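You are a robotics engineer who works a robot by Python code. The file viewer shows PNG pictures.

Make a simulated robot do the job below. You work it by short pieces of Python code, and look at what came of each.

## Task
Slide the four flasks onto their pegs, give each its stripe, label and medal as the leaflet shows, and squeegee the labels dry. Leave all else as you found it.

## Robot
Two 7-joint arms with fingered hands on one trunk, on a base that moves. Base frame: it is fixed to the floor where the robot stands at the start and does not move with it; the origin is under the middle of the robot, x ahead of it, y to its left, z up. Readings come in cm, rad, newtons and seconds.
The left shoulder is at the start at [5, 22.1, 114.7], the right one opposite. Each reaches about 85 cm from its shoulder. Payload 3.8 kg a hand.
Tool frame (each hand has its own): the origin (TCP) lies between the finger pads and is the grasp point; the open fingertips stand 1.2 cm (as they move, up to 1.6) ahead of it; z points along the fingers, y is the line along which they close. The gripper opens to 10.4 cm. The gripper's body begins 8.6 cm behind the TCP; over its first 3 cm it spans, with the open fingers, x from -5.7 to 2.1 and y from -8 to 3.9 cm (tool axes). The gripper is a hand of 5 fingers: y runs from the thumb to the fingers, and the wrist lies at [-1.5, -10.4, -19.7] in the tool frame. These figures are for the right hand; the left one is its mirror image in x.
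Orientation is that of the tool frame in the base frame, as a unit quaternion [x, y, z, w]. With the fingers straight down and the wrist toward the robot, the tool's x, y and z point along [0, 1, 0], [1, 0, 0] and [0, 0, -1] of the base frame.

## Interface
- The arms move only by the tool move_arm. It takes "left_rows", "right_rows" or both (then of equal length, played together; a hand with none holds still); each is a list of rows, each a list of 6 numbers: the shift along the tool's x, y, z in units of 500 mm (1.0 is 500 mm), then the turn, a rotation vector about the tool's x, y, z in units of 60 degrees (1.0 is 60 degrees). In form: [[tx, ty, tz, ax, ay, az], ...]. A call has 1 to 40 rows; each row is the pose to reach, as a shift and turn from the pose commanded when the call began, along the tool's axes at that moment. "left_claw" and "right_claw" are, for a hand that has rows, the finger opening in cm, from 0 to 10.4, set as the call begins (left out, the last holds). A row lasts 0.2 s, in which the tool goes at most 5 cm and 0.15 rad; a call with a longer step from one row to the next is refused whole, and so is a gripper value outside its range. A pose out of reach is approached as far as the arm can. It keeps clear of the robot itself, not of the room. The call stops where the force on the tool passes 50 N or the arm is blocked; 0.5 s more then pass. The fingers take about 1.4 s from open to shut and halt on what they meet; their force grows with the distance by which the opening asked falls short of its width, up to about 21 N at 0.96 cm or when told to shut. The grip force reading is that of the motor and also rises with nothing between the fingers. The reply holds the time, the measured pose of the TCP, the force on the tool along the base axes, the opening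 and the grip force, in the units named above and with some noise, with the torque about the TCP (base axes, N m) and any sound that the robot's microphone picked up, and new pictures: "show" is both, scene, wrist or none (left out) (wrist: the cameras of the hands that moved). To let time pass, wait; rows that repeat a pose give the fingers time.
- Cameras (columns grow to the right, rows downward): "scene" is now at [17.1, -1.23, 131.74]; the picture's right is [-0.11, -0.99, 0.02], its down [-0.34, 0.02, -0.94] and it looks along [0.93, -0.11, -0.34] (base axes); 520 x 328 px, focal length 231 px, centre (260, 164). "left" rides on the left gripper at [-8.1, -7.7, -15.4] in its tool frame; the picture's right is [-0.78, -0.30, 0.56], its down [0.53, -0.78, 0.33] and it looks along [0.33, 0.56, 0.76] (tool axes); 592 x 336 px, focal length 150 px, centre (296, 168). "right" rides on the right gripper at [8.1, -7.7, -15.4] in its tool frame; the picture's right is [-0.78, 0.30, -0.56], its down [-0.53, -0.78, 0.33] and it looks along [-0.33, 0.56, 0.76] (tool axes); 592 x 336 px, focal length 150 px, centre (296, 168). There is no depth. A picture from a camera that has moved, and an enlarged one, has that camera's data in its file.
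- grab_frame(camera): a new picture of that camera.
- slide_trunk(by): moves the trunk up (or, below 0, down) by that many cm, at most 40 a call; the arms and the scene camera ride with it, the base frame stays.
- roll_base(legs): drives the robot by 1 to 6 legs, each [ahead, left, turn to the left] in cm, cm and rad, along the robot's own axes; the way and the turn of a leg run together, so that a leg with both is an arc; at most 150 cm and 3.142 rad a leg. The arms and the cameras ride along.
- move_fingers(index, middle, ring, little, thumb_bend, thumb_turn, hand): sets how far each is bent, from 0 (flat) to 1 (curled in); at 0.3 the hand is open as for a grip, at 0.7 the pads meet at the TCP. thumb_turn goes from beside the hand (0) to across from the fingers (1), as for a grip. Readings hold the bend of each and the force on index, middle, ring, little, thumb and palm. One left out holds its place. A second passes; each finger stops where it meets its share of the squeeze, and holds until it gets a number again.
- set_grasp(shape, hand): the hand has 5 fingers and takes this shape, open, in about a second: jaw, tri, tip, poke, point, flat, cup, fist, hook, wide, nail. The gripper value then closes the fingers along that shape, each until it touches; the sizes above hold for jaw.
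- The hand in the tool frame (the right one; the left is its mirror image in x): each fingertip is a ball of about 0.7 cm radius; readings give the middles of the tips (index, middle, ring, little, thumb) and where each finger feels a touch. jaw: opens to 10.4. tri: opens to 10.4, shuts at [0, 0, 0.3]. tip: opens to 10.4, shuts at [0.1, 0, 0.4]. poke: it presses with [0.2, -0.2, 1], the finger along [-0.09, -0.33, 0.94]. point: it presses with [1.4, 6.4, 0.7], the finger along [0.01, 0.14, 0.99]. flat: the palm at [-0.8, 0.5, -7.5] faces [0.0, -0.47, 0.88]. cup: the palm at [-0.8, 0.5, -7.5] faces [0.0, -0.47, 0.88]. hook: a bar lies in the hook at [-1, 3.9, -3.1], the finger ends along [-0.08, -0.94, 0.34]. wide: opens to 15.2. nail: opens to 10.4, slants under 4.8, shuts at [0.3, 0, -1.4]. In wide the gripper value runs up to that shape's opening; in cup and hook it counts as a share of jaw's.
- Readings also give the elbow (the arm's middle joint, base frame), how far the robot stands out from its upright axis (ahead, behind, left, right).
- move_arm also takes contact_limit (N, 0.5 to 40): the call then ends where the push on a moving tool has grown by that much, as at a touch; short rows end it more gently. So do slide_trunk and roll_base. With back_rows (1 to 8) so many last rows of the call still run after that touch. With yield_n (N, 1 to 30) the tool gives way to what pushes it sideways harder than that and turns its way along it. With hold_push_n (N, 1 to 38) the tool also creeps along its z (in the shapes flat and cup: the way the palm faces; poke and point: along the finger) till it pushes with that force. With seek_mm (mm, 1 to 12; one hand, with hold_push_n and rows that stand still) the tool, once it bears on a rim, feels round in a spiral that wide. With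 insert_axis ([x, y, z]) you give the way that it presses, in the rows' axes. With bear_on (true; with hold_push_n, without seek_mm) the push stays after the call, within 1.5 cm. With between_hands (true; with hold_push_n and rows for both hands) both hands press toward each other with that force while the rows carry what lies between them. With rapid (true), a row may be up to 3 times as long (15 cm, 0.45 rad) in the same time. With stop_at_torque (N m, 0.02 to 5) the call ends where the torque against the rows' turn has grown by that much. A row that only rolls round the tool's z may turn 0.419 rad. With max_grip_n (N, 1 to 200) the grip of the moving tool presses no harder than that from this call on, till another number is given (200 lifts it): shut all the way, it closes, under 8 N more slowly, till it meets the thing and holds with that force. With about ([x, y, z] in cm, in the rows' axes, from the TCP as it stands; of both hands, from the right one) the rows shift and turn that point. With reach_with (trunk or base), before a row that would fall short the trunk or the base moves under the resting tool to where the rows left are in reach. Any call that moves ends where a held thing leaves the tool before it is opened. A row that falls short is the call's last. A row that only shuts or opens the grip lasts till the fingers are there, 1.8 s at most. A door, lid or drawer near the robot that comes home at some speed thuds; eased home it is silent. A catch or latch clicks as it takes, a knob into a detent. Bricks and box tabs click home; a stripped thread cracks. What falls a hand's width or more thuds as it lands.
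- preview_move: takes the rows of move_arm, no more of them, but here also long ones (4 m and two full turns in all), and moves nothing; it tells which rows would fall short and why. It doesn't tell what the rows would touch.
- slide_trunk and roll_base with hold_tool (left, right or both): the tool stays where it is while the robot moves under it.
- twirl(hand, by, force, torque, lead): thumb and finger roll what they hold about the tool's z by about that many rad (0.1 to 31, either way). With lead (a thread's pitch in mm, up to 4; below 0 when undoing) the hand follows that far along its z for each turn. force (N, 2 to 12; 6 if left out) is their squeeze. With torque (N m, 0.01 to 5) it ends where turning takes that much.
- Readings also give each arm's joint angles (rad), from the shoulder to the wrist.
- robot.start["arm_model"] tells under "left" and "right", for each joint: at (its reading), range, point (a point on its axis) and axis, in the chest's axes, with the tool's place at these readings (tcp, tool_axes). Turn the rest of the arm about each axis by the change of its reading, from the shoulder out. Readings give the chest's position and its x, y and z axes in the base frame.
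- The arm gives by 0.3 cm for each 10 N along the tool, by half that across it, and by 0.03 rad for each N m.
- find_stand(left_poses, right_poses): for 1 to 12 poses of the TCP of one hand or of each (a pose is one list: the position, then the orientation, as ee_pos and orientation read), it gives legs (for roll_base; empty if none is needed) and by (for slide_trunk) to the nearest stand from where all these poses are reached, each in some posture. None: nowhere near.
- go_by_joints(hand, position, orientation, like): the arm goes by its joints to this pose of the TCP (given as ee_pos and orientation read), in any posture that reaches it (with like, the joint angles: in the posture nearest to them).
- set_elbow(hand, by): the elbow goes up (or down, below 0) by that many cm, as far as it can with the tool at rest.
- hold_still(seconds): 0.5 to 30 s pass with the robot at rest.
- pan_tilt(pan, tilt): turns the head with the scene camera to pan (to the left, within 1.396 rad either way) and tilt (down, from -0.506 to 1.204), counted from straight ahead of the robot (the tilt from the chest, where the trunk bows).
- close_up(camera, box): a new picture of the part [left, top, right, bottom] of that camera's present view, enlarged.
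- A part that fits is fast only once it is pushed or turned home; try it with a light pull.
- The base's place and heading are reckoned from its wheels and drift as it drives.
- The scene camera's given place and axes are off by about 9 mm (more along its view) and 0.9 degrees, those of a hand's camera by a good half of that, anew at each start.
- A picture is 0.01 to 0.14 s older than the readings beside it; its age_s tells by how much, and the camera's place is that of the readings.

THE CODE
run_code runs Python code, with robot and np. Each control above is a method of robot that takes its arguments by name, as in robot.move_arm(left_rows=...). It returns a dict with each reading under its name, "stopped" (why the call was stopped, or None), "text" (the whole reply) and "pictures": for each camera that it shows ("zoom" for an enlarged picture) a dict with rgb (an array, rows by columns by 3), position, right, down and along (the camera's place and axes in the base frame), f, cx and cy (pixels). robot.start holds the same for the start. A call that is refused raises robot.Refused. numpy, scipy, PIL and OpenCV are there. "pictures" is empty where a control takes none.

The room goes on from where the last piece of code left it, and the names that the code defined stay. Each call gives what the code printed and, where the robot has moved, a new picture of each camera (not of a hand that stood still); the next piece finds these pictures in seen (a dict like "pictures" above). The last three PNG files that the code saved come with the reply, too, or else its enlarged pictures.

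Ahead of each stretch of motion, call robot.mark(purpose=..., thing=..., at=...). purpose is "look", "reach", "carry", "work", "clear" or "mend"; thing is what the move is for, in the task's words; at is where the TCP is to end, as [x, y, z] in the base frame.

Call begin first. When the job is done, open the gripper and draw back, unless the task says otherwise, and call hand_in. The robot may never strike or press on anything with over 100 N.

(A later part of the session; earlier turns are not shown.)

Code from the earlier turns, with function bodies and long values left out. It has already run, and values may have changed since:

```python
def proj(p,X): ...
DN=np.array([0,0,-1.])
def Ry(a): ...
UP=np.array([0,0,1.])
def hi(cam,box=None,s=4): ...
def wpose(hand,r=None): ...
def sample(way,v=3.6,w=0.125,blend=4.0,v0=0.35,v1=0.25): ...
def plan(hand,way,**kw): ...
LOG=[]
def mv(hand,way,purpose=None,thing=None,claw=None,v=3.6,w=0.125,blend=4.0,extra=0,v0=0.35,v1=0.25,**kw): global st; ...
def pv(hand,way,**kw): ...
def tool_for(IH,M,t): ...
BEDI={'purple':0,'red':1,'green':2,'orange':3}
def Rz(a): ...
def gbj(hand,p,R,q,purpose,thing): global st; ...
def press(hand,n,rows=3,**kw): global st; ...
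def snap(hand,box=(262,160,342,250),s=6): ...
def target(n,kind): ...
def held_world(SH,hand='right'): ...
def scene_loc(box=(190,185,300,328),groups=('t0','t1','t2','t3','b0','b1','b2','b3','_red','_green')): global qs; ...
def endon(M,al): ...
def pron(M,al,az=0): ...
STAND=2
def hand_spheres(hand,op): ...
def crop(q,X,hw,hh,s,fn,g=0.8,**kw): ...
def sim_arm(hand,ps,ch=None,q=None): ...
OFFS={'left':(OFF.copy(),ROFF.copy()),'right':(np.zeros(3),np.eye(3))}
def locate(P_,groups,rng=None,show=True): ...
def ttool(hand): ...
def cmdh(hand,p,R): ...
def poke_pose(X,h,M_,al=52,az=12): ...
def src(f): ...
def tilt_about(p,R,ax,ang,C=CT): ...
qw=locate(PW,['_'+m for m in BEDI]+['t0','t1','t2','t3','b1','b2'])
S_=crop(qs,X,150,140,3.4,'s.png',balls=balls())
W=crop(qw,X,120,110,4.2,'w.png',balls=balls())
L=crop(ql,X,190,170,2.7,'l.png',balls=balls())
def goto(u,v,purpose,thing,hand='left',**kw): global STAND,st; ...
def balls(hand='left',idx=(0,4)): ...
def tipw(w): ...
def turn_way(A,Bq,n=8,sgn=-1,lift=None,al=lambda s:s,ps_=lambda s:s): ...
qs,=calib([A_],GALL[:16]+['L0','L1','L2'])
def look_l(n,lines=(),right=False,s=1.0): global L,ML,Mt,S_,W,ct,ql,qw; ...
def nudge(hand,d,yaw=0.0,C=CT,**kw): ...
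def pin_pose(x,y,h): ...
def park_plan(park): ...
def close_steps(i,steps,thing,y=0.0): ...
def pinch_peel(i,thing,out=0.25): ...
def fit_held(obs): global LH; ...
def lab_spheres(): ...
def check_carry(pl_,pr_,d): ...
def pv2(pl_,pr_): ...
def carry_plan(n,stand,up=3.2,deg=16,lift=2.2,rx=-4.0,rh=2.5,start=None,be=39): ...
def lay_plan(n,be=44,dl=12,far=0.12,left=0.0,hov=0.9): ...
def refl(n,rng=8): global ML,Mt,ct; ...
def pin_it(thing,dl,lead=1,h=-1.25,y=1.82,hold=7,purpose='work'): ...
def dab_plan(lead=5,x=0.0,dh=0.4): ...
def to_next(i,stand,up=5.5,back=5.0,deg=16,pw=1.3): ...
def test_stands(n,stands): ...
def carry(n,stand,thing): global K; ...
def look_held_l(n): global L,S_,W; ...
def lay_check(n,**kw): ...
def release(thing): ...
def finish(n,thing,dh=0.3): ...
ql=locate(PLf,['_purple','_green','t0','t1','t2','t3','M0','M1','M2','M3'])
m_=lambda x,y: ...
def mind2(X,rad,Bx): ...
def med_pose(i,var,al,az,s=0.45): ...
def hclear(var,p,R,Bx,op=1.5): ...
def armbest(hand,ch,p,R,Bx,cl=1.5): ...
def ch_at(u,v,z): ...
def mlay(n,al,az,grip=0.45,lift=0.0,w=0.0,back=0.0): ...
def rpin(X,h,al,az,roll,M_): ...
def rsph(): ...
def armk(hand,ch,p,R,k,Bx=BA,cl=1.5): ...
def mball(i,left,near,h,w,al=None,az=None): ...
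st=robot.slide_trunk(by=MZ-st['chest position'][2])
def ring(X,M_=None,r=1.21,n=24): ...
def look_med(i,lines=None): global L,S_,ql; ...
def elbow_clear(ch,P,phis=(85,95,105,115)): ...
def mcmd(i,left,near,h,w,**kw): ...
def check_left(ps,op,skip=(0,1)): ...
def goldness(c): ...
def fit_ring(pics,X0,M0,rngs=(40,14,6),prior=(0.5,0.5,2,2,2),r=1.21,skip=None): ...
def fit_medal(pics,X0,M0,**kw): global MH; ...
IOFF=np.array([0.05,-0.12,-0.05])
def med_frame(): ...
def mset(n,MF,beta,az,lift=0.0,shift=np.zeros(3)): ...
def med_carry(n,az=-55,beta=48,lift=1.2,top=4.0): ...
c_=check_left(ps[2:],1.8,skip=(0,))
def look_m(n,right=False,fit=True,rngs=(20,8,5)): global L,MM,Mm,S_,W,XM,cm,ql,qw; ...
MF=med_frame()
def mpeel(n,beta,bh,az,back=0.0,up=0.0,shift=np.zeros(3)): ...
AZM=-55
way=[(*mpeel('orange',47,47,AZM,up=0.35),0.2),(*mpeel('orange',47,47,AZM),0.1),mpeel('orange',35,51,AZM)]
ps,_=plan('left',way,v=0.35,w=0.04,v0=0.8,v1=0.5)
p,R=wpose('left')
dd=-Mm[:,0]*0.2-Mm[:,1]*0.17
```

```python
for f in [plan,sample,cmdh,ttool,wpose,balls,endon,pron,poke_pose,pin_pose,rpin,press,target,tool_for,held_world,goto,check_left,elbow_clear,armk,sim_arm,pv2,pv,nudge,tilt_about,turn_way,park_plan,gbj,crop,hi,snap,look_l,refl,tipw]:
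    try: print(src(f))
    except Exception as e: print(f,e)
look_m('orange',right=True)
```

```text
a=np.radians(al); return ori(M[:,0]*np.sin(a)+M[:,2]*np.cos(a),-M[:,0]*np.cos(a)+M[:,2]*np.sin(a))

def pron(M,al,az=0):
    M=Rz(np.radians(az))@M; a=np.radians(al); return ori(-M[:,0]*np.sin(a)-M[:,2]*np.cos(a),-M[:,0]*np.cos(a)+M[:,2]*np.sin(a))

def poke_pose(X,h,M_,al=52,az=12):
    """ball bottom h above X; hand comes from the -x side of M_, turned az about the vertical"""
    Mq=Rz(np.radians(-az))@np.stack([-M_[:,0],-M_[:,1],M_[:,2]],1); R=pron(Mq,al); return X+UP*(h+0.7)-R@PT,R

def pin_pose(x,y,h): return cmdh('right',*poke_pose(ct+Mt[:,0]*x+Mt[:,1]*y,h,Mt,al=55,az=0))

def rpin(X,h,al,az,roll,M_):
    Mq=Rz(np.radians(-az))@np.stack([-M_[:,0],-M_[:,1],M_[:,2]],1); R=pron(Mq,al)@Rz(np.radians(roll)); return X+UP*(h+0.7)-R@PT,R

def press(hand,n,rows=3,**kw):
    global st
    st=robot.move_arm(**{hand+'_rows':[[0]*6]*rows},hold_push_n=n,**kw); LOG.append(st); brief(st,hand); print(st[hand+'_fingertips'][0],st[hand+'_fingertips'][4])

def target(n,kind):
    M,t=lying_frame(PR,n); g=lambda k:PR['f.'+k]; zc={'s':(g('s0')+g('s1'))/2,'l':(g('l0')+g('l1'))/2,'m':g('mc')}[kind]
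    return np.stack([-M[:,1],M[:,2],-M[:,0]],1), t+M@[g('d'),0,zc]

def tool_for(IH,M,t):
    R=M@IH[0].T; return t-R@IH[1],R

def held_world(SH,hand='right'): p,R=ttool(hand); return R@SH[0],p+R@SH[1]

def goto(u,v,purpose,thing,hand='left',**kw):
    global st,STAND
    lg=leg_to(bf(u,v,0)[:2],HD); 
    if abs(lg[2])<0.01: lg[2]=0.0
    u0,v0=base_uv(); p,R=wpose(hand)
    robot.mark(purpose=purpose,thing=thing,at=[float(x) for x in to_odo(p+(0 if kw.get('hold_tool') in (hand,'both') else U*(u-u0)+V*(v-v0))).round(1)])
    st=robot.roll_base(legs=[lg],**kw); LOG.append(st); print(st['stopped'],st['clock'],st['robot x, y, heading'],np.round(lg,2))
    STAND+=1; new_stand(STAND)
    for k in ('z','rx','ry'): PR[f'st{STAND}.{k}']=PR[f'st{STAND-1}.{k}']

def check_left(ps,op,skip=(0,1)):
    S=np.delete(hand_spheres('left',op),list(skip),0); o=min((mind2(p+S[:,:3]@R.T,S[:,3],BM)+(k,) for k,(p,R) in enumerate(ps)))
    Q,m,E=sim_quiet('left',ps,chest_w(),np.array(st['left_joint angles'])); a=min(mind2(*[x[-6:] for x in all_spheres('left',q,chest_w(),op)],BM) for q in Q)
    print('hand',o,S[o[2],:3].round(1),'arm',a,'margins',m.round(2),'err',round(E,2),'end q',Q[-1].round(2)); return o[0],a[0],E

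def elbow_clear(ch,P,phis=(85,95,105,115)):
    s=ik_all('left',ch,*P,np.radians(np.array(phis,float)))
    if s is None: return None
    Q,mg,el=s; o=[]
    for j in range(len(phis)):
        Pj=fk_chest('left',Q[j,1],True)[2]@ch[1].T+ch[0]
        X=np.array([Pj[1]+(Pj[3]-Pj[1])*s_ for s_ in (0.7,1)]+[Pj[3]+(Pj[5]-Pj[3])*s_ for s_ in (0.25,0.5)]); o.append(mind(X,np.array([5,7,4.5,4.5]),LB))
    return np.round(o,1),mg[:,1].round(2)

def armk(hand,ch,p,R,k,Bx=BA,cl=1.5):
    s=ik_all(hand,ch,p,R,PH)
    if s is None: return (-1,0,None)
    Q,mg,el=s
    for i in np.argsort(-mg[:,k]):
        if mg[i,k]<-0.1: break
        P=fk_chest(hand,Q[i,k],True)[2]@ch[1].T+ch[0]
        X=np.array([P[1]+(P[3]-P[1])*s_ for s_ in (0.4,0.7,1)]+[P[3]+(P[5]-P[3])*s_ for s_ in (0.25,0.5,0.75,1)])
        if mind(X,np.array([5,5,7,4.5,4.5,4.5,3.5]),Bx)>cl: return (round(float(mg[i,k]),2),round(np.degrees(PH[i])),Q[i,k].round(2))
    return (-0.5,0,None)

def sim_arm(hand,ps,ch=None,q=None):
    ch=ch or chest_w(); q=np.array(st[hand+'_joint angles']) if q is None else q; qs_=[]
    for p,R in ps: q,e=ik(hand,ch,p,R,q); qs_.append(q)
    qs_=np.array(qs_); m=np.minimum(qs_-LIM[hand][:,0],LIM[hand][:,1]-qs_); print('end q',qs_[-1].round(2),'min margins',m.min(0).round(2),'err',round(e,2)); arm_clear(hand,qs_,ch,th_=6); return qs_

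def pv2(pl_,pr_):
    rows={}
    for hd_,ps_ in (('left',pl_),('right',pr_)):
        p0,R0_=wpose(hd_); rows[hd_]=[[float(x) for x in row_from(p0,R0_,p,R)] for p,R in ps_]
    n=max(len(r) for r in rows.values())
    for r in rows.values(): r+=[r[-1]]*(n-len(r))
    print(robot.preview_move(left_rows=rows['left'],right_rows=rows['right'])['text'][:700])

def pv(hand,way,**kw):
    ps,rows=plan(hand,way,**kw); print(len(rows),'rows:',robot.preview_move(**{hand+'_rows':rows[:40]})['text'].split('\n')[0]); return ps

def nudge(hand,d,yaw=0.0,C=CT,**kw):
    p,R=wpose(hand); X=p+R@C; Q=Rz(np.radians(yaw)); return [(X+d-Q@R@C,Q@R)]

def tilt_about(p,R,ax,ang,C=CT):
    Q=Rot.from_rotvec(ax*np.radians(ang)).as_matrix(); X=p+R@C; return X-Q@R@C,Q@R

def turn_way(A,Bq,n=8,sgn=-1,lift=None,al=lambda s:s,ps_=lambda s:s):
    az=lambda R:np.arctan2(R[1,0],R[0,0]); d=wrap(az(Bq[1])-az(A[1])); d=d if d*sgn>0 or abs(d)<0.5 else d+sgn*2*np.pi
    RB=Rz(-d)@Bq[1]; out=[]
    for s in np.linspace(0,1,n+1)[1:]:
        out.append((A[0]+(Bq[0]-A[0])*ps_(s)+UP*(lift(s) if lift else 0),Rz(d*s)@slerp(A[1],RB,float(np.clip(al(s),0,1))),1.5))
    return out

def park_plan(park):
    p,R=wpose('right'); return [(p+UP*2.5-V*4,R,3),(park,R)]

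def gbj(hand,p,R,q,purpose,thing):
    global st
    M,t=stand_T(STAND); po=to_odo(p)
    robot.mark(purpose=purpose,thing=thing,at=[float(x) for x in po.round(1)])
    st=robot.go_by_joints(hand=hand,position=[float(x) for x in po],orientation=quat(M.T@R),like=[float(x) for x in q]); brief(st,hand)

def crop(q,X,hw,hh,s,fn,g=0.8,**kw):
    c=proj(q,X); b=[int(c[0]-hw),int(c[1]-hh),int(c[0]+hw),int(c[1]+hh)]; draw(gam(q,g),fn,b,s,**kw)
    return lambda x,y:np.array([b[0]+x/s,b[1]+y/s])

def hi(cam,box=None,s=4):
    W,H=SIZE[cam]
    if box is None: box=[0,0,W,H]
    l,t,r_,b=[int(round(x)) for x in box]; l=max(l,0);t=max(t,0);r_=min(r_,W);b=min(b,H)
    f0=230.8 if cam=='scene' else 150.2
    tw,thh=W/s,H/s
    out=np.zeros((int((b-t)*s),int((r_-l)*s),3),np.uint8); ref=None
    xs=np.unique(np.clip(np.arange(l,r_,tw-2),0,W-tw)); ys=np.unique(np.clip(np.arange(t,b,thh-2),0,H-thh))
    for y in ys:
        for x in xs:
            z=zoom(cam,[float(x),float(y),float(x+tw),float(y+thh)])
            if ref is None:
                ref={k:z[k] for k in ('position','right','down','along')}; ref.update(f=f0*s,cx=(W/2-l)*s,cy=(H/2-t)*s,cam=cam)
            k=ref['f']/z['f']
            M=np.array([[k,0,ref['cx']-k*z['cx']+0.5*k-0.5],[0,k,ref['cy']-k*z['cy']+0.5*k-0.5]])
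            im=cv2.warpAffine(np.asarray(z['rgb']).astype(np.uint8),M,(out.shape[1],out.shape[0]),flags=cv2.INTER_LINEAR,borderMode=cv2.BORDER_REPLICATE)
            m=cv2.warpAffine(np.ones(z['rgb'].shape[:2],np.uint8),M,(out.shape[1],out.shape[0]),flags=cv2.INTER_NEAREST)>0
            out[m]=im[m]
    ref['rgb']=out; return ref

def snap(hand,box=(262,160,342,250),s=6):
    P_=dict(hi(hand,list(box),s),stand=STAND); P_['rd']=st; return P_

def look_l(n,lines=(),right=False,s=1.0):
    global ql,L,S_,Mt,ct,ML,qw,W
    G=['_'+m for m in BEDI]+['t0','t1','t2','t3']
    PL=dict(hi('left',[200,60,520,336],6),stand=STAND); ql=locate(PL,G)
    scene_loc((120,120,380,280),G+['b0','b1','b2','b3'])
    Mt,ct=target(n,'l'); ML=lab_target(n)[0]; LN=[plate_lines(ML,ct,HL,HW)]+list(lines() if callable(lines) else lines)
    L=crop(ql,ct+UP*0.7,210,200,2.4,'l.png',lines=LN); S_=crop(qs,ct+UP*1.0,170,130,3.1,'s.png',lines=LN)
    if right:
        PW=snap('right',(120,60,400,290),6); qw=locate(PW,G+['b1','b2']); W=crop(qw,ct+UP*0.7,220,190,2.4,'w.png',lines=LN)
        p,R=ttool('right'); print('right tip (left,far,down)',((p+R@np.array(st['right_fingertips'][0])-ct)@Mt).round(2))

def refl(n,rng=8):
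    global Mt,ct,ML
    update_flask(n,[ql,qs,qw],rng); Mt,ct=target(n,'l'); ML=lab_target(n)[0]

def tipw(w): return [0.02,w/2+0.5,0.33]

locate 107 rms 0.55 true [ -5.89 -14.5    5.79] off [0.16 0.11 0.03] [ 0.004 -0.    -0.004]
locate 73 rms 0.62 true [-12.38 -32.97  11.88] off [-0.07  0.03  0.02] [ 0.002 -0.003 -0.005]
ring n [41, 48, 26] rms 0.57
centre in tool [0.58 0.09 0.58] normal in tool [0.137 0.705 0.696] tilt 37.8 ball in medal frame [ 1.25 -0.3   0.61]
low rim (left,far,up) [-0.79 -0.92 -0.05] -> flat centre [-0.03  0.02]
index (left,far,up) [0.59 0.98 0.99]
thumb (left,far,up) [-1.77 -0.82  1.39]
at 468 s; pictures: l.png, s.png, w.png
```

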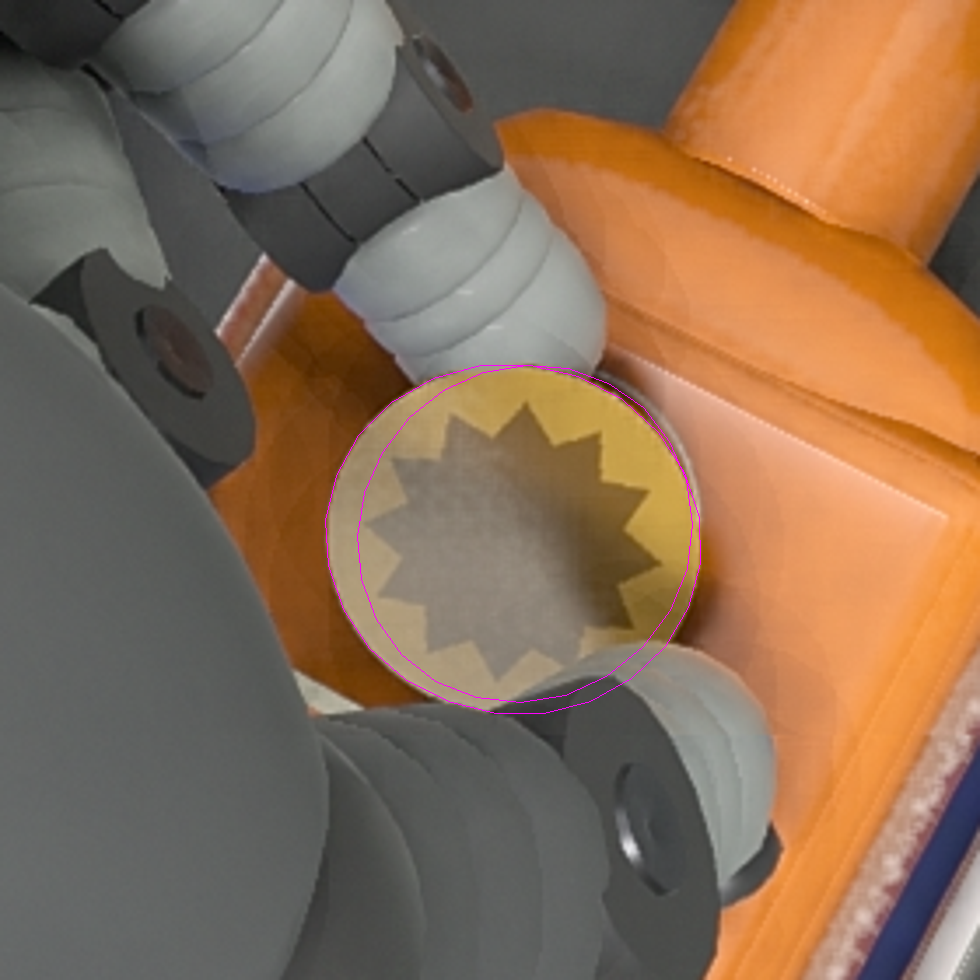

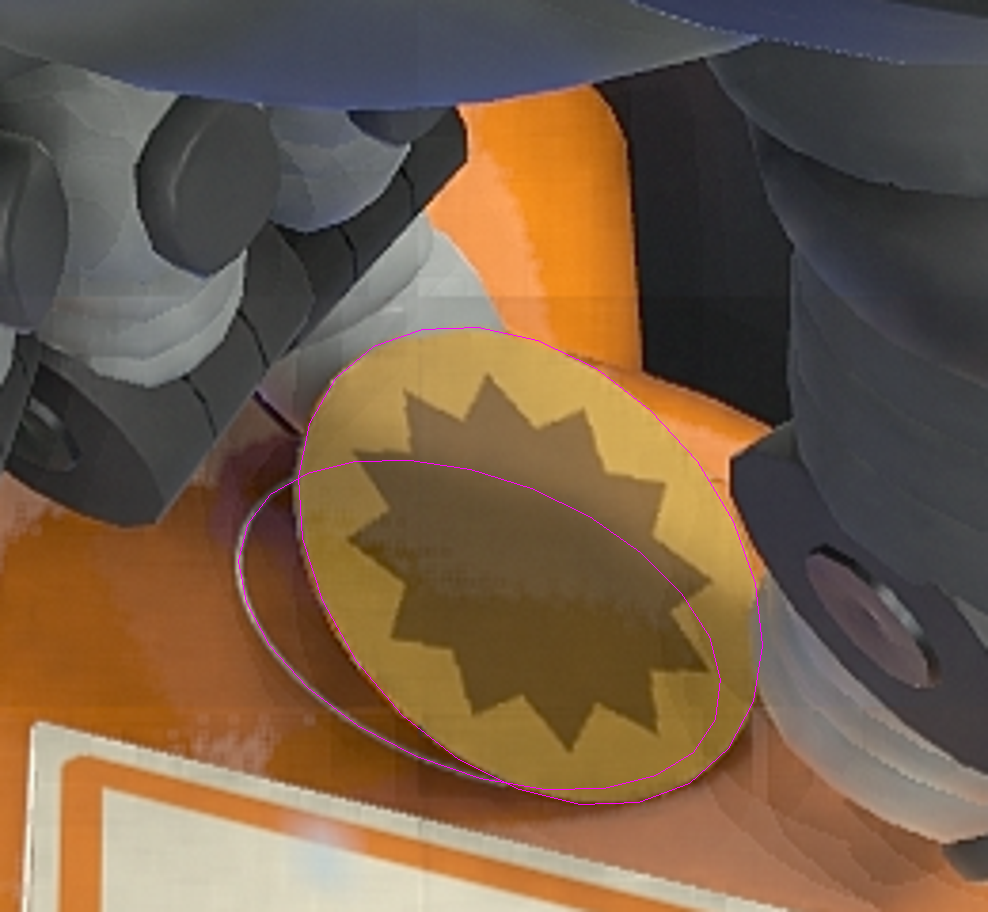

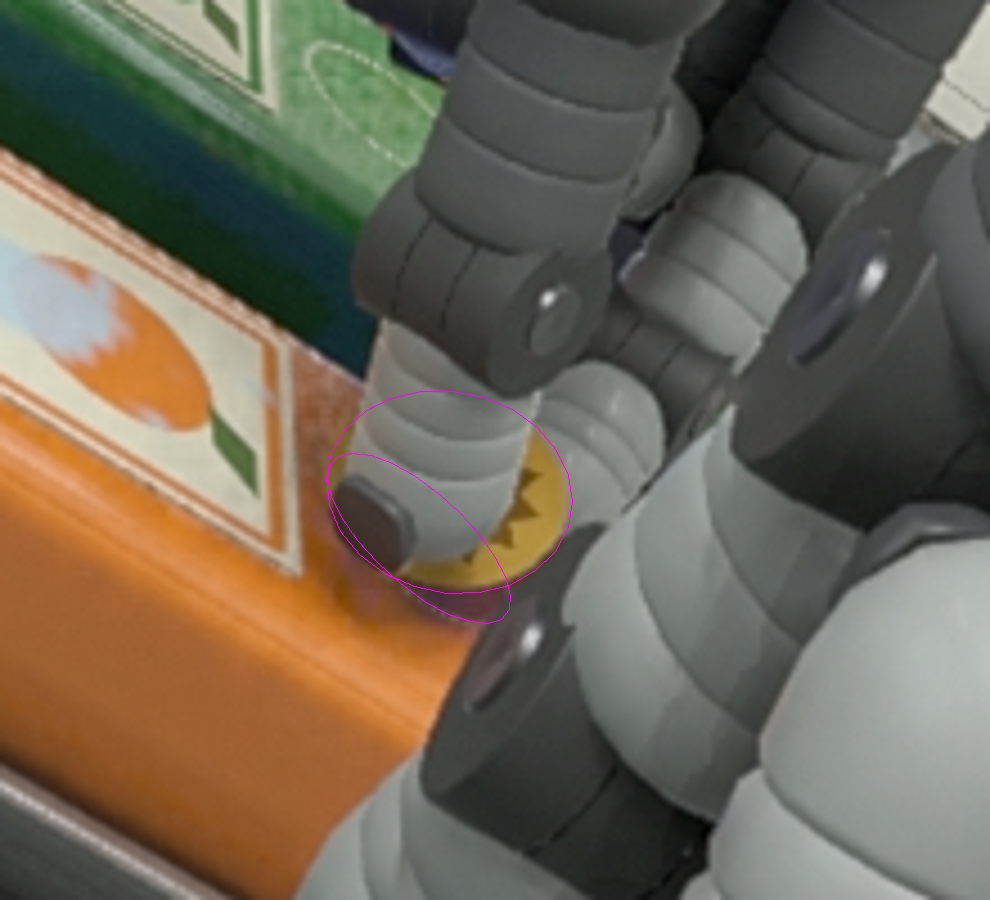

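```python
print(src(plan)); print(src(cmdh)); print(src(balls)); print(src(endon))
Fx=(Rz(np.radians(-55))@Mm)[:,0]; print(Fx@Mm)
p,R=wpose('left')
mv('left',[(p+Fx*0.55-UP*0.05,R)],'carry','medal',v=0.2,extra=2)
print(st['left_finger forces'] if 'left_finger forces' in st else [k for k in st if 'left' in k])
look_m('orange',right=True)
```

```text
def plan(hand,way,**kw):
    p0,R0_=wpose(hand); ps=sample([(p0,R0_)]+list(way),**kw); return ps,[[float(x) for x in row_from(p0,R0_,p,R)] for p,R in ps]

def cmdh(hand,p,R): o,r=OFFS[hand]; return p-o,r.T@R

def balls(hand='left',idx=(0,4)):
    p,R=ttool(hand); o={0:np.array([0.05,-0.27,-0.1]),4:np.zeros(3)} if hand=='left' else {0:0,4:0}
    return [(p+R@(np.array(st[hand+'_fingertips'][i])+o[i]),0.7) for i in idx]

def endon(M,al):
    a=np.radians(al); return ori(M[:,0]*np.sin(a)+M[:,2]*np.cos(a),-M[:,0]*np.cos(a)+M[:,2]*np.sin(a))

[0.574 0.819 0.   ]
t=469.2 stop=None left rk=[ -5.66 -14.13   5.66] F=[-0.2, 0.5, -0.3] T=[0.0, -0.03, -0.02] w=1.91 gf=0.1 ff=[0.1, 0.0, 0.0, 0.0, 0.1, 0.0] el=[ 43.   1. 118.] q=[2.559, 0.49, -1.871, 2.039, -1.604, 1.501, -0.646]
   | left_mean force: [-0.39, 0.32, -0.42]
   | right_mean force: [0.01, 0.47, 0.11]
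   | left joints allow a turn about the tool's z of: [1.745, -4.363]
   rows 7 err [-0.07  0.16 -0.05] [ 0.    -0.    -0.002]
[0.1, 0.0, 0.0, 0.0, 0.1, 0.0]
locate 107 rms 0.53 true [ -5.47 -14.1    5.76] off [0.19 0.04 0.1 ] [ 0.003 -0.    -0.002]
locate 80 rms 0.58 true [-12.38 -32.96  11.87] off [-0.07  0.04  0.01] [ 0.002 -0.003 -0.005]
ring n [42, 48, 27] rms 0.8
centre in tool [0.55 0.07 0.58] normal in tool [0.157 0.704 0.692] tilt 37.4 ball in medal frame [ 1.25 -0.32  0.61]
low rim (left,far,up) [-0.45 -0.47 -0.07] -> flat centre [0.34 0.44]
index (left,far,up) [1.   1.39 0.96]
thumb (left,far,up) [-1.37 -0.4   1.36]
at 469 s; pictures: scene, left, l.png, s.png, w.png
```

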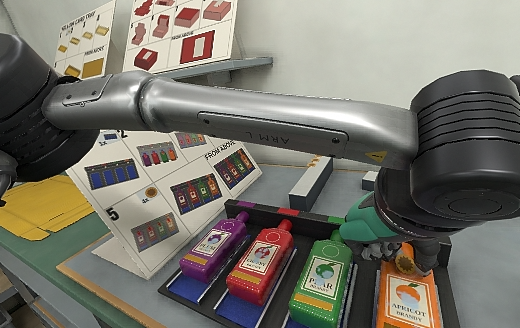

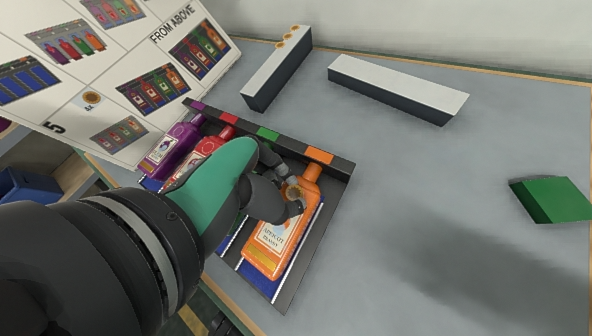

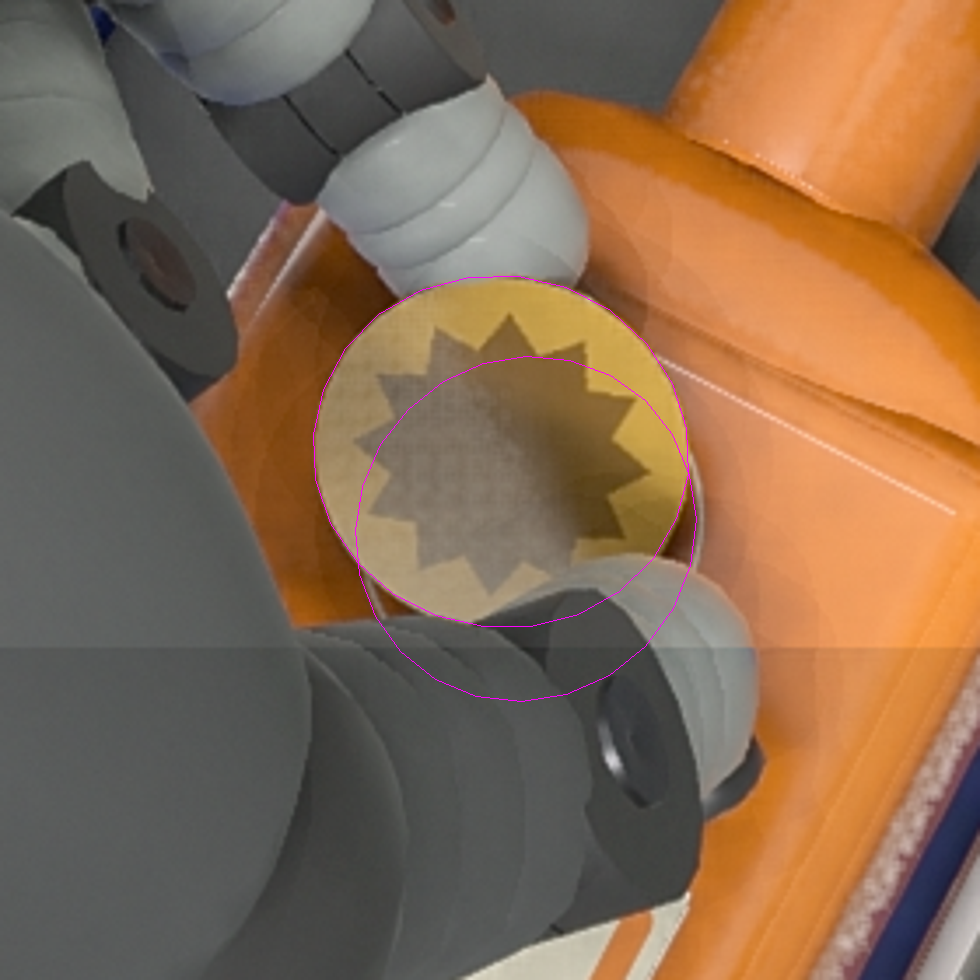

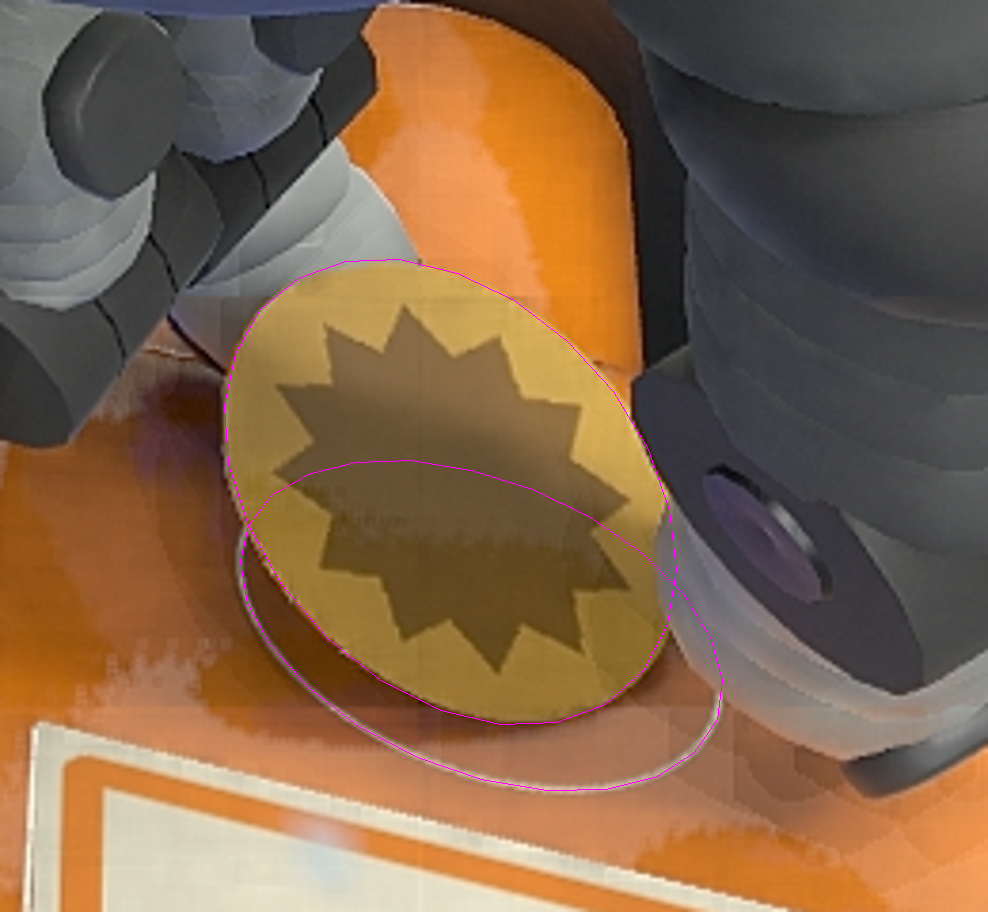

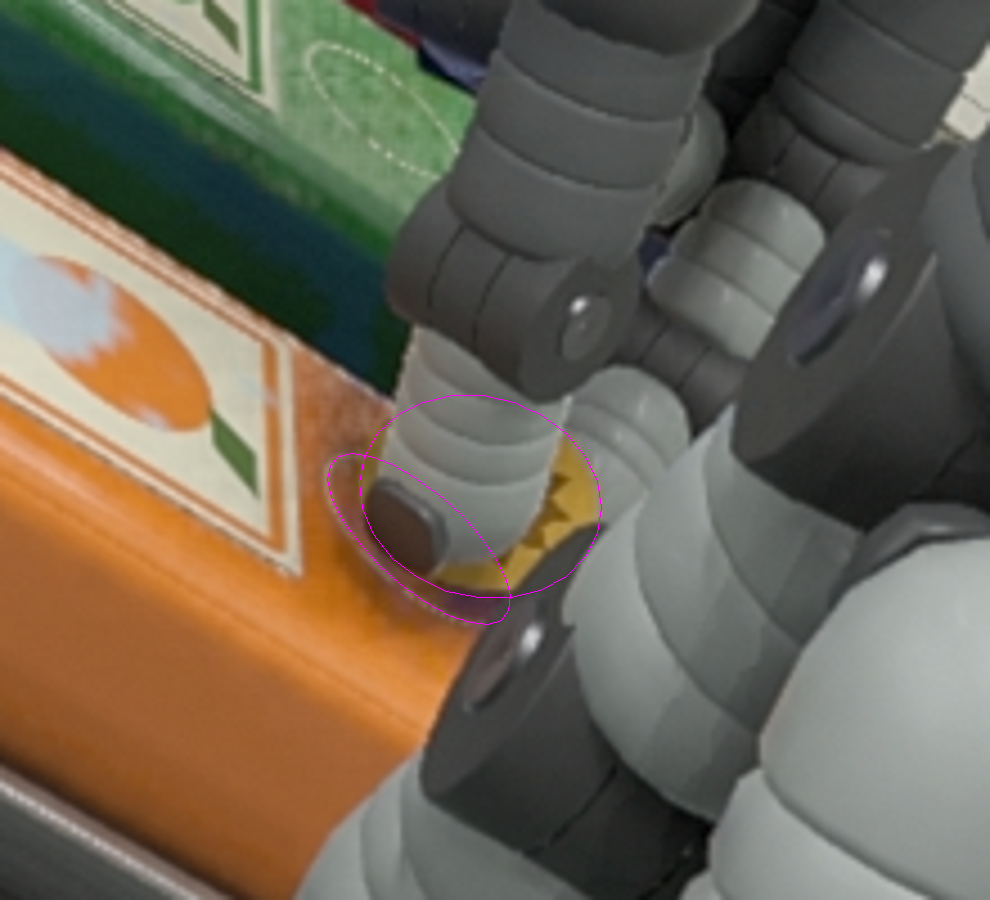

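```python
seenw={}
for r in LOG[-260:]:
    try:
        w=r['left_opening'] if 'left_opening' in r else None
    except: continue
    if w is None: continue
    ff=r['left_finger forces']
    if max(ff)<0.4 and w<4.2: seenw[round(w,1)]=(r['clock'],r['left_fingertips'][0],r['left_fingertips'][4],r['left_fingertips'][1])
print([k for k in st if 'left' in k])
for k in sorted(seenw): print(k,seenw[k])
p,R=ttool('left'); print((R.T@Mm).round(3))
print(MH)
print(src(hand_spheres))
```

```text
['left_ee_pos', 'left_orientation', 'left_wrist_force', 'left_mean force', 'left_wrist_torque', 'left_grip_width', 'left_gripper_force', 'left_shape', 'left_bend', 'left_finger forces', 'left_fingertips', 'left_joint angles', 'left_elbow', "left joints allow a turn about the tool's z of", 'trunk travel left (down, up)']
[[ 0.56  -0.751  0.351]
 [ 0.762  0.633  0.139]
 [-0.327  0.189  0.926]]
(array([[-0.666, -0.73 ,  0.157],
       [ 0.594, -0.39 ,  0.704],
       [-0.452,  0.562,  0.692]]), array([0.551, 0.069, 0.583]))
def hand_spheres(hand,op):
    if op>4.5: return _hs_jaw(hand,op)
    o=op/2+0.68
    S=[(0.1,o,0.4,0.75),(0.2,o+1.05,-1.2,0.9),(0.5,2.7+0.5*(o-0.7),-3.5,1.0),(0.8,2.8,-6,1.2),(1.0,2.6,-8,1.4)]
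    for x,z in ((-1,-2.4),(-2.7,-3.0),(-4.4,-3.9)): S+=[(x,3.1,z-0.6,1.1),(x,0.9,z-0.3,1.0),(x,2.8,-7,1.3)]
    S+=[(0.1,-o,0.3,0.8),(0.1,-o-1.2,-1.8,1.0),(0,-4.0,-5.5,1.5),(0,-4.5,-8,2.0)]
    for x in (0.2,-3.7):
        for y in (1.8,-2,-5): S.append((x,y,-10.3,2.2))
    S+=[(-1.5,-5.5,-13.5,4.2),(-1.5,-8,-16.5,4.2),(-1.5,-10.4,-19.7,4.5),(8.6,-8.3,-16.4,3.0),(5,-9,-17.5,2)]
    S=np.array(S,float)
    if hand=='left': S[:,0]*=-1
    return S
at 469 s; pictures: none, as the robot has not moved
```

```python
seenw={}
for r in LOG[-300:]:
    if 'left_grip_width' not in r: continue
    w=r['left_grip_width']; ff=r['left_finger forces']
    if max(ff)<0.4 and w<6.2: seenw[round(w,1)]=(r['clock'],r['left_shape'],r['left_fingertips'][0],r['left_fingertips'][4],r['left_bend'])
for k in sorted(seenw): print(k,seenw[k])
print()
for r in LOG[-300:]:
    if 'left_grip_width' not in r: continue
    ff=r['left_finger forces']
    if ff[4]>1.0: print(r['clock'],r['left_grip_width'],r['left_fingertips'][0],r['left_fingertips'][4],ff,r['left_gripper_force'],r['left_wrist_force'])
```

```text
0.6 (218.9, 'tip', [-0.06, 1.05, 0.46], [0.06, -1.22, 0.28], [0.65, 0.93, 0.95, 0.96, 0.67, 1.0])
0.9 (316.7, 'tip', [-0.06, 1.12, 0.4], [0.01, -1.15, 0.24], [0.66, 0.93, 0.95, 0.96, 0.66, 1.0])
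1.0 (457.9, 'tip', [-0.06, 1.21, 0.45], [-0.03, -1.25, 0.32], [0.66, 0.93, 0.95, 0.96, 0.66, 1.0])
1.1 (399.8, 'tip', [-0.12, 1.24, 0.41], [-0.02, -1.21, 0.26], [0.66, 0.93, 0.95, 0.96, 0.66, 1.0])
1.2 (224.3, 'tip', [0.01, 1.42, 0.4], [0.02, -1.63, 0.3], [0.63, 0.93, 0.95, 0.96, 0.65, 1.0])
1.3 (414.6, 'tip', [-0.09, 1.23, 0.43], [0.0, -1.39, 0.26], [0.64, 0.93, 0.95, 0.96, 0.65, 1.0])
1.5 (375.4, 'tip', [-0.08, 1.14, 0.33], [-0.18, -1.23, 0.22], [0.67, 0.93, 0.95, 0.96, 0.63, 1.0])
1.6 (253.3, 'tip', [0.01, 1.53, 0.38], [0.03, -1.59, 0.3], [0.63, 0.93, 0.95, 0.96, 0.64, 1.0])
1.9 (469.2, 'tip', [0.0, 1.64, 0.36], [-0.07, -1.62, 0.32], [0.63, 0.93, 0.95, 0.96, 0.63, 1.0])
2.8 (286.9, 'tip', [0.01, 1.96, 0.42], [-0.01, -1.97, 0.26], [0.6, 0.93, 0.95, 0.96, 0.6, 1.0])
2.9 (413.7, 'tip', [-0.19, 1.86, 0.48], [0.0, -2.08, 0.25], [0.61, 0.93, 0.96, 0.96, 0.59, 1.0])
3.1 (374.5, 'tip', [-0.1, 2.18, 0.31], [-0.05, -2.03, 0.38], [0.58, 0.93, 0.95, 0.96, 0.59, 1.0])
3.6 (373.6, 'tip', [-0.09, 2.28, 0.29], [-0.1, -2.3, 0.33], [0.58, 0.94, 0.96, 0.97, 0.57, 1.0])
4.0 (328.4, 'tip', [0.01, 2.58, 0.41], [-0.03, -2.58, 0.15], [0.56, 0.93, 0.95, 0.96, 0.54, 1.0])
4.3 (412.8, 'tip', [0.09, 2.83, 0.4], [0.1, -2.93, 0.32], [0.54, 0.93, 0.95, 0.96, 0.52, 1.0])
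4.9 (372.7, 'tip', [0.03, 3.3, 0.37], [0.0, -3.28, 0.34], [0.51, 0.93, 0.95, 0.96, 0.51, 1.0])
5.5 (411.9, 'tip', [0.01, 3.45, 0.35], [0.07, -3.68, 0.33], [0.48, 0.93, 0.95, 0.96, 0.49, 1.0])

187.0 0.0 [-0.27, 0.49, 0.36] [0.01, -0.73, 0.31] [3.2, 0.0, 0.0, 0.0, 3.3, 0.1] 4.6 [-0.2, 0.5, 0.1]
188.7 0.0 [-0.27, 0.49, 0.36] [-0.03, -0.56, 0.28] [4.2, 0.0, 0.0, 0.1, 4.5, 0.0] 5.0 [0.4, 0.2, 0.2]
191.4 0.0 [-0.27, 0.49, 0.36] [-0.03, -0.56, 0.28] [4.5, 0.0, 0.0, 0.0, 4.4, 0.0] 4.9 [0.4, -0.9, 0.1]
193.0 0.0 [-0.27, 0.49, 0.36] [-0.07, -0.6, 0.24] [4.4, 0.0, 0.0, 0.0, 4.3, 0.0] 5.1 [-0.3, 0.1, 0.1]
194.3 0.0 [-0.27, 0.49, 0.36] [-0.07, -0.6, 0.24] [4.5, 0.1, 0.1, 0.0, 4.4, 0.0] 4.9 [0.1, 0.0, 0.5]
194.9 0.0 [-0.27, 0.49, 0.36] [-0.07, -0.6, 0.24] [4.5, 0.0, 0.0, 0.0, 4.4, 0.1] 5.0 [-0.2, 0.9, 0.4]
198.3 0.13 [-0.08, 0.61, 0.35] [0.04, -0.6, 0.25] [2.2, 0.0, 0.0, 0.1, 3.1, 0.1] 5.2 [0.7, -0.4, 0.6]
203.7 0.03 [-0.29, 0.65, 0.42] [-0.08, -0.49, 0.32] [3.3, 0.0, 0.0, 0.1, 3.8, 0.0] 4.9 [0.0, 0.9, 0.2]
204.7 0.03 [-0.29, 0.65, 0.42] [-0.08, -0.49, 0.32] [3.4, 0.0, 0.0, 0.0, 3.9, 0.1] 5.0 [-0.6, -0.6, 0.1]
205.4 0.03 [-0.29, 0.65, 0.42] [-0.08, -0.49, 0.32] [3.1, 0.1, 0.0, 0.0, 3.8, 0.1] 4.9 [0.6, -0.1, 0.0]
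211.8 0.13 [-0.12, 0.86, 0.34] [0.03, -0.44, 0.23] [2.6, 0.1, 0.1, 0.0, 3.6, 0.0] 4.9 [-1.0, 0.1, 0.9]
212.7 0.13 [-0.12, 0.86, 0.34] [0.03, -0.44, 0.23] [2.6, 0.1, 0.0, 0.0, 3.6, 0.0] 5.2 [-0.2, -0.1, -0.2]
213.5 0.13 [-0.12, 0.86, 0.34] [0.03, -0.44, 0.23] [2.8, 0.0, 0.1, 0.0, 3.4, 0.0] 5.4 [0.5, 0.2, 1.0]
225.2 0.0 [-0.2, 0.46, 0.38] [0.06, -0.73, 0.31] [1.3, 0.0, 0.0, 0.0, 3.0, 0.1] 5.0 [0.1, -0.3, 0.5]
228.7 0.0 [-0.17, 0.36, 0.44] [0.06, -0.73, 0.31] [4.3, 0.1, 0.0, 0.0, 4.9, 0.0] 4.9 [-0.4, -0.2, 0.3]
230.5 0.0 [-0.17, 0.36, 0.44] [0.06, -0.73, 0.31] [4.3, 0.0, 0.0, 0.0, 5.0, 0.0] 5.0 [0.1, 0.5, 0.0]
232.7 0.0 [-0.17, 0.36, 0.44] [0.06, -0.73, 0.31] [4.1, 0.0, 0.0, 0.1, 4.7, 0.0] 4.9 [-0.5, 0.4, 0.0]
233.7 0.0 [-0.17, 0.36, 0.44] [0.06, -0.73, 0.31] [4.3, 0.0, 0.0, 0.0, 4.4, 0.1] 5.4 [-0.4, -0.4, -0.1]
254.6 0.0 [-0.21, 0.35, 0.41] [-0.04, -0.82, 0.36] [2.5, 0.0, 0.1, 0.0, 5.2, 0.0] 4.2 [-0.1, 1.8, 2.0]
256.3 0.0 [-0.21, 0.35, 0.41] [-0.04, -0.82, 0.36] [6.4, 0.1, 0.1, 0.0, 6.4, 0.1] 3.9 [-0.7, -0.2, 0.1]
259.6 0.0 [-0.28, 0.54, 0.5] [0.04, -0.63, 0.45] [5.2, 0.1, 0.0, 0.0, 5.0, 0.0] 2.8 [-0.5, 0.3, -0.3]
261.2 0.0 [-0.28, 0.54, 0.5] [0.04, -0.63, 0.45] [5.2, 0.1, 0.0, 0.1, 5.0, 0.0] 2.5 [-0.5, 0.3, -0.2]
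263.8 0.0 [-0.1, 0.5, 0.34] [0.04, -0.63, 0.45] [5.1, 0.1, 0.0, 0.0, 4.7, 0.0] 2.9 [0.4, -0.5, -0.4]
289.6 0.0 [-0.28, 0.37, 0.37] [-0.08, -0.68, 0.34] [4.7, 0.0, 0.1, 0.1, 4.4, 0.1] 4.5 [0.7, -1.6, 1.4]
292.1 0.0 [-0.28, 0.37, 0.37] [-0.08, -0.68, 0.34] [4.6, 0.0, 0.1, 0.0, 4.3, 0.0] 4.0 [-0.3, -0.4, 0.2]
294.0 0.0 [-0.16, 0.37, 0.39] [-0.02, -0.79, 0.31] [5.3, 0.1, 0.0, 0.1, 5.5, 0.1] 3.8 [0.6, 0.3, 0.2]
299.2 0.0 [-0.14, 0.16, 0.34] [-0.09, -0.76, 0.35] [5.1, 0.0, 0.0, 0.0, 5.1, 0.0] 3.8 [-0.6, 0.6, -0.2]
301.1 0.0 [-0.14, 0.19, 0.36] [-0.09, -0.76, 0.35] [5.2, 0.0, 0.0, 0.1, 4.9, 0.0] 3.5 [0.1, 0.5, -0.4]
301.7 0.0 [-0.14, 0.19, 0.36] [-0.09, -0.76, 0.35] [5.3, 0.0, 0.0, 0.1, 4.8, 0.0] 3.4 [0.5, -0.5, 0.8]
304.7 0.0 [-0.14, 0.19, 0.36] [-0.09, -0.76, 0.35] [4.7, 0.1, 0.1, 0.1, 4.4, 0.0] 4.1 [-0.8, 0.5, 0.6]
305.4 0.0 [-0.14, 0.19, 0.36] [-0.09, -0.76, 0.35] [4.8, 0.0, 0.1, 0.0, 4.4, 0.1] 4.0 [-0.2, -0.2, -0.4]
307.7 0.0 [-0.14, 0.19, 0.36] [-0.09, -0.76, 0.35] [4.5, 0.0, 0.0, 0.1, 4.3, 0.0] 4.6 [0.5, 1.3, -0.3]
331.6 0.0 [-0.21, 0.39, 0.42] [-0.03, -0.83, 0.27] [3.1, 0.1, 0.0, 0.0, 3.8, 0.1] 4.2 [-0.1, -0.3, 0.0]
333.8 0.0 [-0.21, 0.39, 0.42] [-0.03, -0.83, 0.27] [3.0, 0.0, 0.0, 0.1, 3.7, 0.1] 4.3 [0.2, -0.5, -0.3]
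339.2 0.0 [-0.21, 0.39, 0.42] [-0.03, -0.83, 0.27] [3.1, 0.0, 0.0, 0.1, 3.6, 0.0] 3.6 [0.1, -0.2, 0.1]
341.4 0.0 [-0.21, 0.39, 0.42] [-0.03, -0.83, 0.27] [3.1, 0.1, 0.0, 0.0, 3.6, 0.0] 3.9 [0.8, -0.8, 0.9]
344.1 0.0 [-0.21, 0.39, 0.42] [-0.03, -0.69, 0.31] [3.4, 0.1, 0.0, 0.1, 4.0, 0.1] 3.7 [-0.1, 0.9, 0.1]
346.2 0.0 [-0.21, 0.39, 0.42] [0.04, -0.84, 0.33] [3.5, 0.0, 0.0, 0.0, 3.4, 0.0] 4.0 [0.0, 0.2, 0.8]
377.5 0.02 [-0.23, 0.54, 0.48] [-0.04, -0.75, 0.35] [2.5, 0.0, 0.1, 0.0, 4.5, 0.0] 4.2 [-1.8, 1.4, 0.0]
379.4 0.02 [-0.23, 0.54, 0.48] [0.0, -0.57, 0.36] [3.1, 0.0, 0.0, 0.0, 3.3, 0.0] 3.9 [0.2, 0.2, -0.2]
384.7 0.02 [-0.23, 0.54, 0.48] [0.0, -0.57, 0.36] [3.3, 0.0, 0.1, 0.1, 3.6, 0.1] 4.0 [1.5, -0.3, 0.4]
386.5 0.02 [-0.23, 0.54, 0.48] [0.0, -0.57, 0.36] [3.4, 0.0, 0.0, 0.0, 3.6, 0.0] 4.4 [0.3, 0.3, -0.4]
389.6 0.02 [-0.23, 0.54, 0.48] [0.0, -0.57, 0.36] [3.4, 0.1, 0.0, 0.1, 3.5, 0.0] 4.3 [0.0, -1.1, -0.5]
391.9 0.02 [-0.23, 0.54, 0.48] [-0.18, -0.57, 0.29] [3.3, 0.0, 0.0, 0.1, 3.4, 0.0] 4.0 [1.3, 0.4, -2.1]
416.5 0.0 [-0.15, 0.61, 0.54] [0.07, -0.61, 0.42] [3.8, 0.1, 0.1, 0.0, 5.1, 0.1] 3.7 [-0.8, 1.6, 1.2]
418.5 0.0 [-0.15, 0.61, 0.54] [0.07, -0.61, 0.42] [4.3, 0.1, 0.1, 0.0, 4.8, 0.2] 3.9 [-0.7, 1.4, 0.0]
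423.7 0.0 [-0.15, 0.61, 0.54] [0.07, -0.61, 0.42] [4.4, 0.0, 0.0, 0.0, 4.8, 0.1] 3.9 [0.6, -0.6, -0.3]
425.5 0.0 [-0.15, 0.61, 0.54] [0.07, -0.61, 0.42] [4.4, 0.0, 0.0, 0.0, 4.8, 0.0] 3.8 [-0.6, 0.6, 0.9]
428.8 0.0 [-0.15, 0.61, 0.54] [0.07, -0.61, 0.42] [4.4, 0.0, 0.0, 0.0, 4.7, 0.0] 3.9 [-0.2, -1.3, -0.7]
431.3 0.0 [-0.13, 0.48, 0.36] [0.07, -0.61, 0.42] [4.5, 0.0, 0.0, 0.0, 4.7, 0.0] 4.8 [0.7, 0.9, -0.7]
at 469 s; pictures: none, as the robot has not moved
```

```python
for r in LOG:
    if 'left_grip_width' not in r: continue
    if (372<r['clock']<378) or (214<r['clock']<226) or r['left_shape'] not in ('tip','jaw') and r['clock']>180: print(r['clock'],r['left_shape'],r['left_grip_width'],r['left_fingertips'][0],r['left_fingertips'][4],r['left_bend'],r['left_finger forces'],r['left_gripper_force'],r['stopped'])
import inspect
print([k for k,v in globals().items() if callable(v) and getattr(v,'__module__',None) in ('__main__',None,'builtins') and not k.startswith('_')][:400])
```

```text
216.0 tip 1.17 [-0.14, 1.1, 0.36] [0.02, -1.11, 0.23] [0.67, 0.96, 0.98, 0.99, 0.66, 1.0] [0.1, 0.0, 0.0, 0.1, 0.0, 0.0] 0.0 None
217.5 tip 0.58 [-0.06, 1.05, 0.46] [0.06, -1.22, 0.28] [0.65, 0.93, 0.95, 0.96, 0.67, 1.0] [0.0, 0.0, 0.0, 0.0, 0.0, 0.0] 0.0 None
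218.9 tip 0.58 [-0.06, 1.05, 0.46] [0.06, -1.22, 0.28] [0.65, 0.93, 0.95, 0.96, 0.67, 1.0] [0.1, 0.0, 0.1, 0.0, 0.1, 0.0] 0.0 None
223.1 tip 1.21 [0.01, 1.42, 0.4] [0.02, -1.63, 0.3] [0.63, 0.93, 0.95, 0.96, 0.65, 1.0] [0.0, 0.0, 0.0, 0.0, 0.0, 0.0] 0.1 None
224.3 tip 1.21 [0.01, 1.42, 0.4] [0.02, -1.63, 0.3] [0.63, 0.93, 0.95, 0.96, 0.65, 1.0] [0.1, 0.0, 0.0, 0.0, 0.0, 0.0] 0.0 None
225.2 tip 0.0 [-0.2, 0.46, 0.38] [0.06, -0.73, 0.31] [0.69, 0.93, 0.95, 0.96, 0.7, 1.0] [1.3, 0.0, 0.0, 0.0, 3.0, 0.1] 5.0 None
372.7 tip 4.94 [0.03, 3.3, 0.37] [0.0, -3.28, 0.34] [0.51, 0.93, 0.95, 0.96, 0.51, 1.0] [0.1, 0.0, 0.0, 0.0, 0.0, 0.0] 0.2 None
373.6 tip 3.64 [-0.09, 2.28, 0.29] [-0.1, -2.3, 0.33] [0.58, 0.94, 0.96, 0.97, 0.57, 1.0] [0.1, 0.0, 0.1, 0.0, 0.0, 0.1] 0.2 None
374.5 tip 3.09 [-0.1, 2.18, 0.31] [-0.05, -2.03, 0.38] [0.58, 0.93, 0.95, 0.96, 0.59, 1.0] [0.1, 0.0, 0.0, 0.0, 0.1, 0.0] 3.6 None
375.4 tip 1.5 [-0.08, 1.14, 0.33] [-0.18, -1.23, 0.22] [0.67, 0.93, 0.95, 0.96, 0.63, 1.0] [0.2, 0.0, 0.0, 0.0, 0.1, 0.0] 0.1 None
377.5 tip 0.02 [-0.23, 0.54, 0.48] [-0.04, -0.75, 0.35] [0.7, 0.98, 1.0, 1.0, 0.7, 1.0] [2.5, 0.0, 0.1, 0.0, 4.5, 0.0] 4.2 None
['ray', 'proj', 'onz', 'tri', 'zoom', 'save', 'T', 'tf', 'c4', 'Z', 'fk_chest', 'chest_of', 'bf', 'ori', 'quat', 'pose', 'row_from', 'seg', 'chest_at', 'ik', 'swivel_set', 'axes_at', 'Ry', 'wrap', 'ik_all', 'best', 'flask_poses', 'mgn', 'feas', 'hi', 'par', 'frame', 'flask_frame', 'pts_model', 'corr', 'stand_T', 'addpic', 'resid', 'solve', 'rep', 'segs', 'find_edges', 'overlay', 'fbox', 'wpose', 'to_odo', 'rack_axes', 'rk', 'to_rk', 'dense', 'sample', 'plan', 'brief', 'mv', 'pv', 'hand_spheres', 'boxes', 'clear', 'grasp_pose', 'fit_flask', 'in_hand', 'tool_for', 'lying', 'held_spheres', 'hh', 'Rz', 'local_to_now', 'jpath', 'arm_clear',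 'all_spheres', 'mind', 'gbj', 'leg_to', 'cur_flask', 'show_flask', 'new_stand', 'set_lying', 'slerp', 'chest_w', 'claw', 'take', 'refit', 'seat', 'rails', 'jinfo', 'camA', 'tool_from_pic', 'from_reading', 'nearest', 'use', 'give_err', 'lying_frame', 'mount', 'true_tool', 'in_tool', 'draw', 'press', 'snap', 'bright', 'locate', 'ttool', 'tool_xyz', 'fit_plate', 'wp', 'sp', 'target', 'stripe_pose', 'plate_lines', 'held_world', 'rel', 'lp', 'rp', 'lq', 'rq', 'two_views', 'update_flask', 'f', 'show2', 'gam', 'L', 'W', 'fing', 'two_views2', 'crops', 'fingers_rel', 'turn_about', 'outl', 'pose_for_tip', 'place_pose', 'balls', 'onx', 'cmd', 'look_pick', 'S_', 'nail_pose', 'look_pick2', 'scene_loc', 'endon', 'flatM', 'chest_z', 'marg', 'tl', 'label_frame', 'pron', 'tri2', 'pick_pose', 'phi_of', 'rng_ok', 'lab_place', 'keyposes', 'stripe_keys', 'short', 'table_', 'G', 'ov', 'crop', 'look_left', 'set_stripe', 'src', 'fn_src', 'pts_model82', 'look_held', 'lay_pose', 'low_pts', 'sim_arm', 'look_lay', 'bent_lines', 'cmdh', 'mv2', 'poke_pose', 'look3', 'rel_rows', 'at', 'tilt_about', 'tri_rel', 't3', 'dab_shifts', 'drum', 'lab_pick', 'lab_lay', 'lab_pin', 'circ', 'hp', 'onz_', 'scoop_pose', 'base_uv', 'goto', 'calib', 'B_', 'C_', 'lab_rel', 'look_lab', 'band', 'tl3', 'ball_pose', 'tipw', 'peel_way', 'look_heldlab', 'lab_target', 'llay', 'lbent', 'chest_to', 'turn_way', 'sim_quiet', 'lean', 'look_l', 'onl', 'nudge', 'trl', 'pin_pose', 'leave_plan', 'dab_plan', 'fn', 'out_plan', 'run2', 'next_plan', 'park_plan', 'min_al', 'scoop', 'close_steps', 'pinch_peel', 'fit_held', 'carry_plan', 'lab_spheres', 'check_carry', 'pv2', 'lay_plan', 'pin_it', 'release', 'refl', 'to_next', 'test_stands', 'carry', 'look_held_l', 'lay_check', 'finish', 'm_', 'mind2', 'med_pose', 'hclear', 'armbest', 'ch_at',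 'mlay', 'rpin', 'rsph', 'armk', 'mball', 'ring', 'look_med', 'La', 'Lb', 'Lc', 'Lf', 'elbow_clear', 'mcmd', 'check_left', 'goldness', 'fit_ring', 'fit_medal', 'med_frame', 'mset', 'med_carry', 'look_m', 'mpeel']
at 469 s; pictures: none, as the robot has not moved
```

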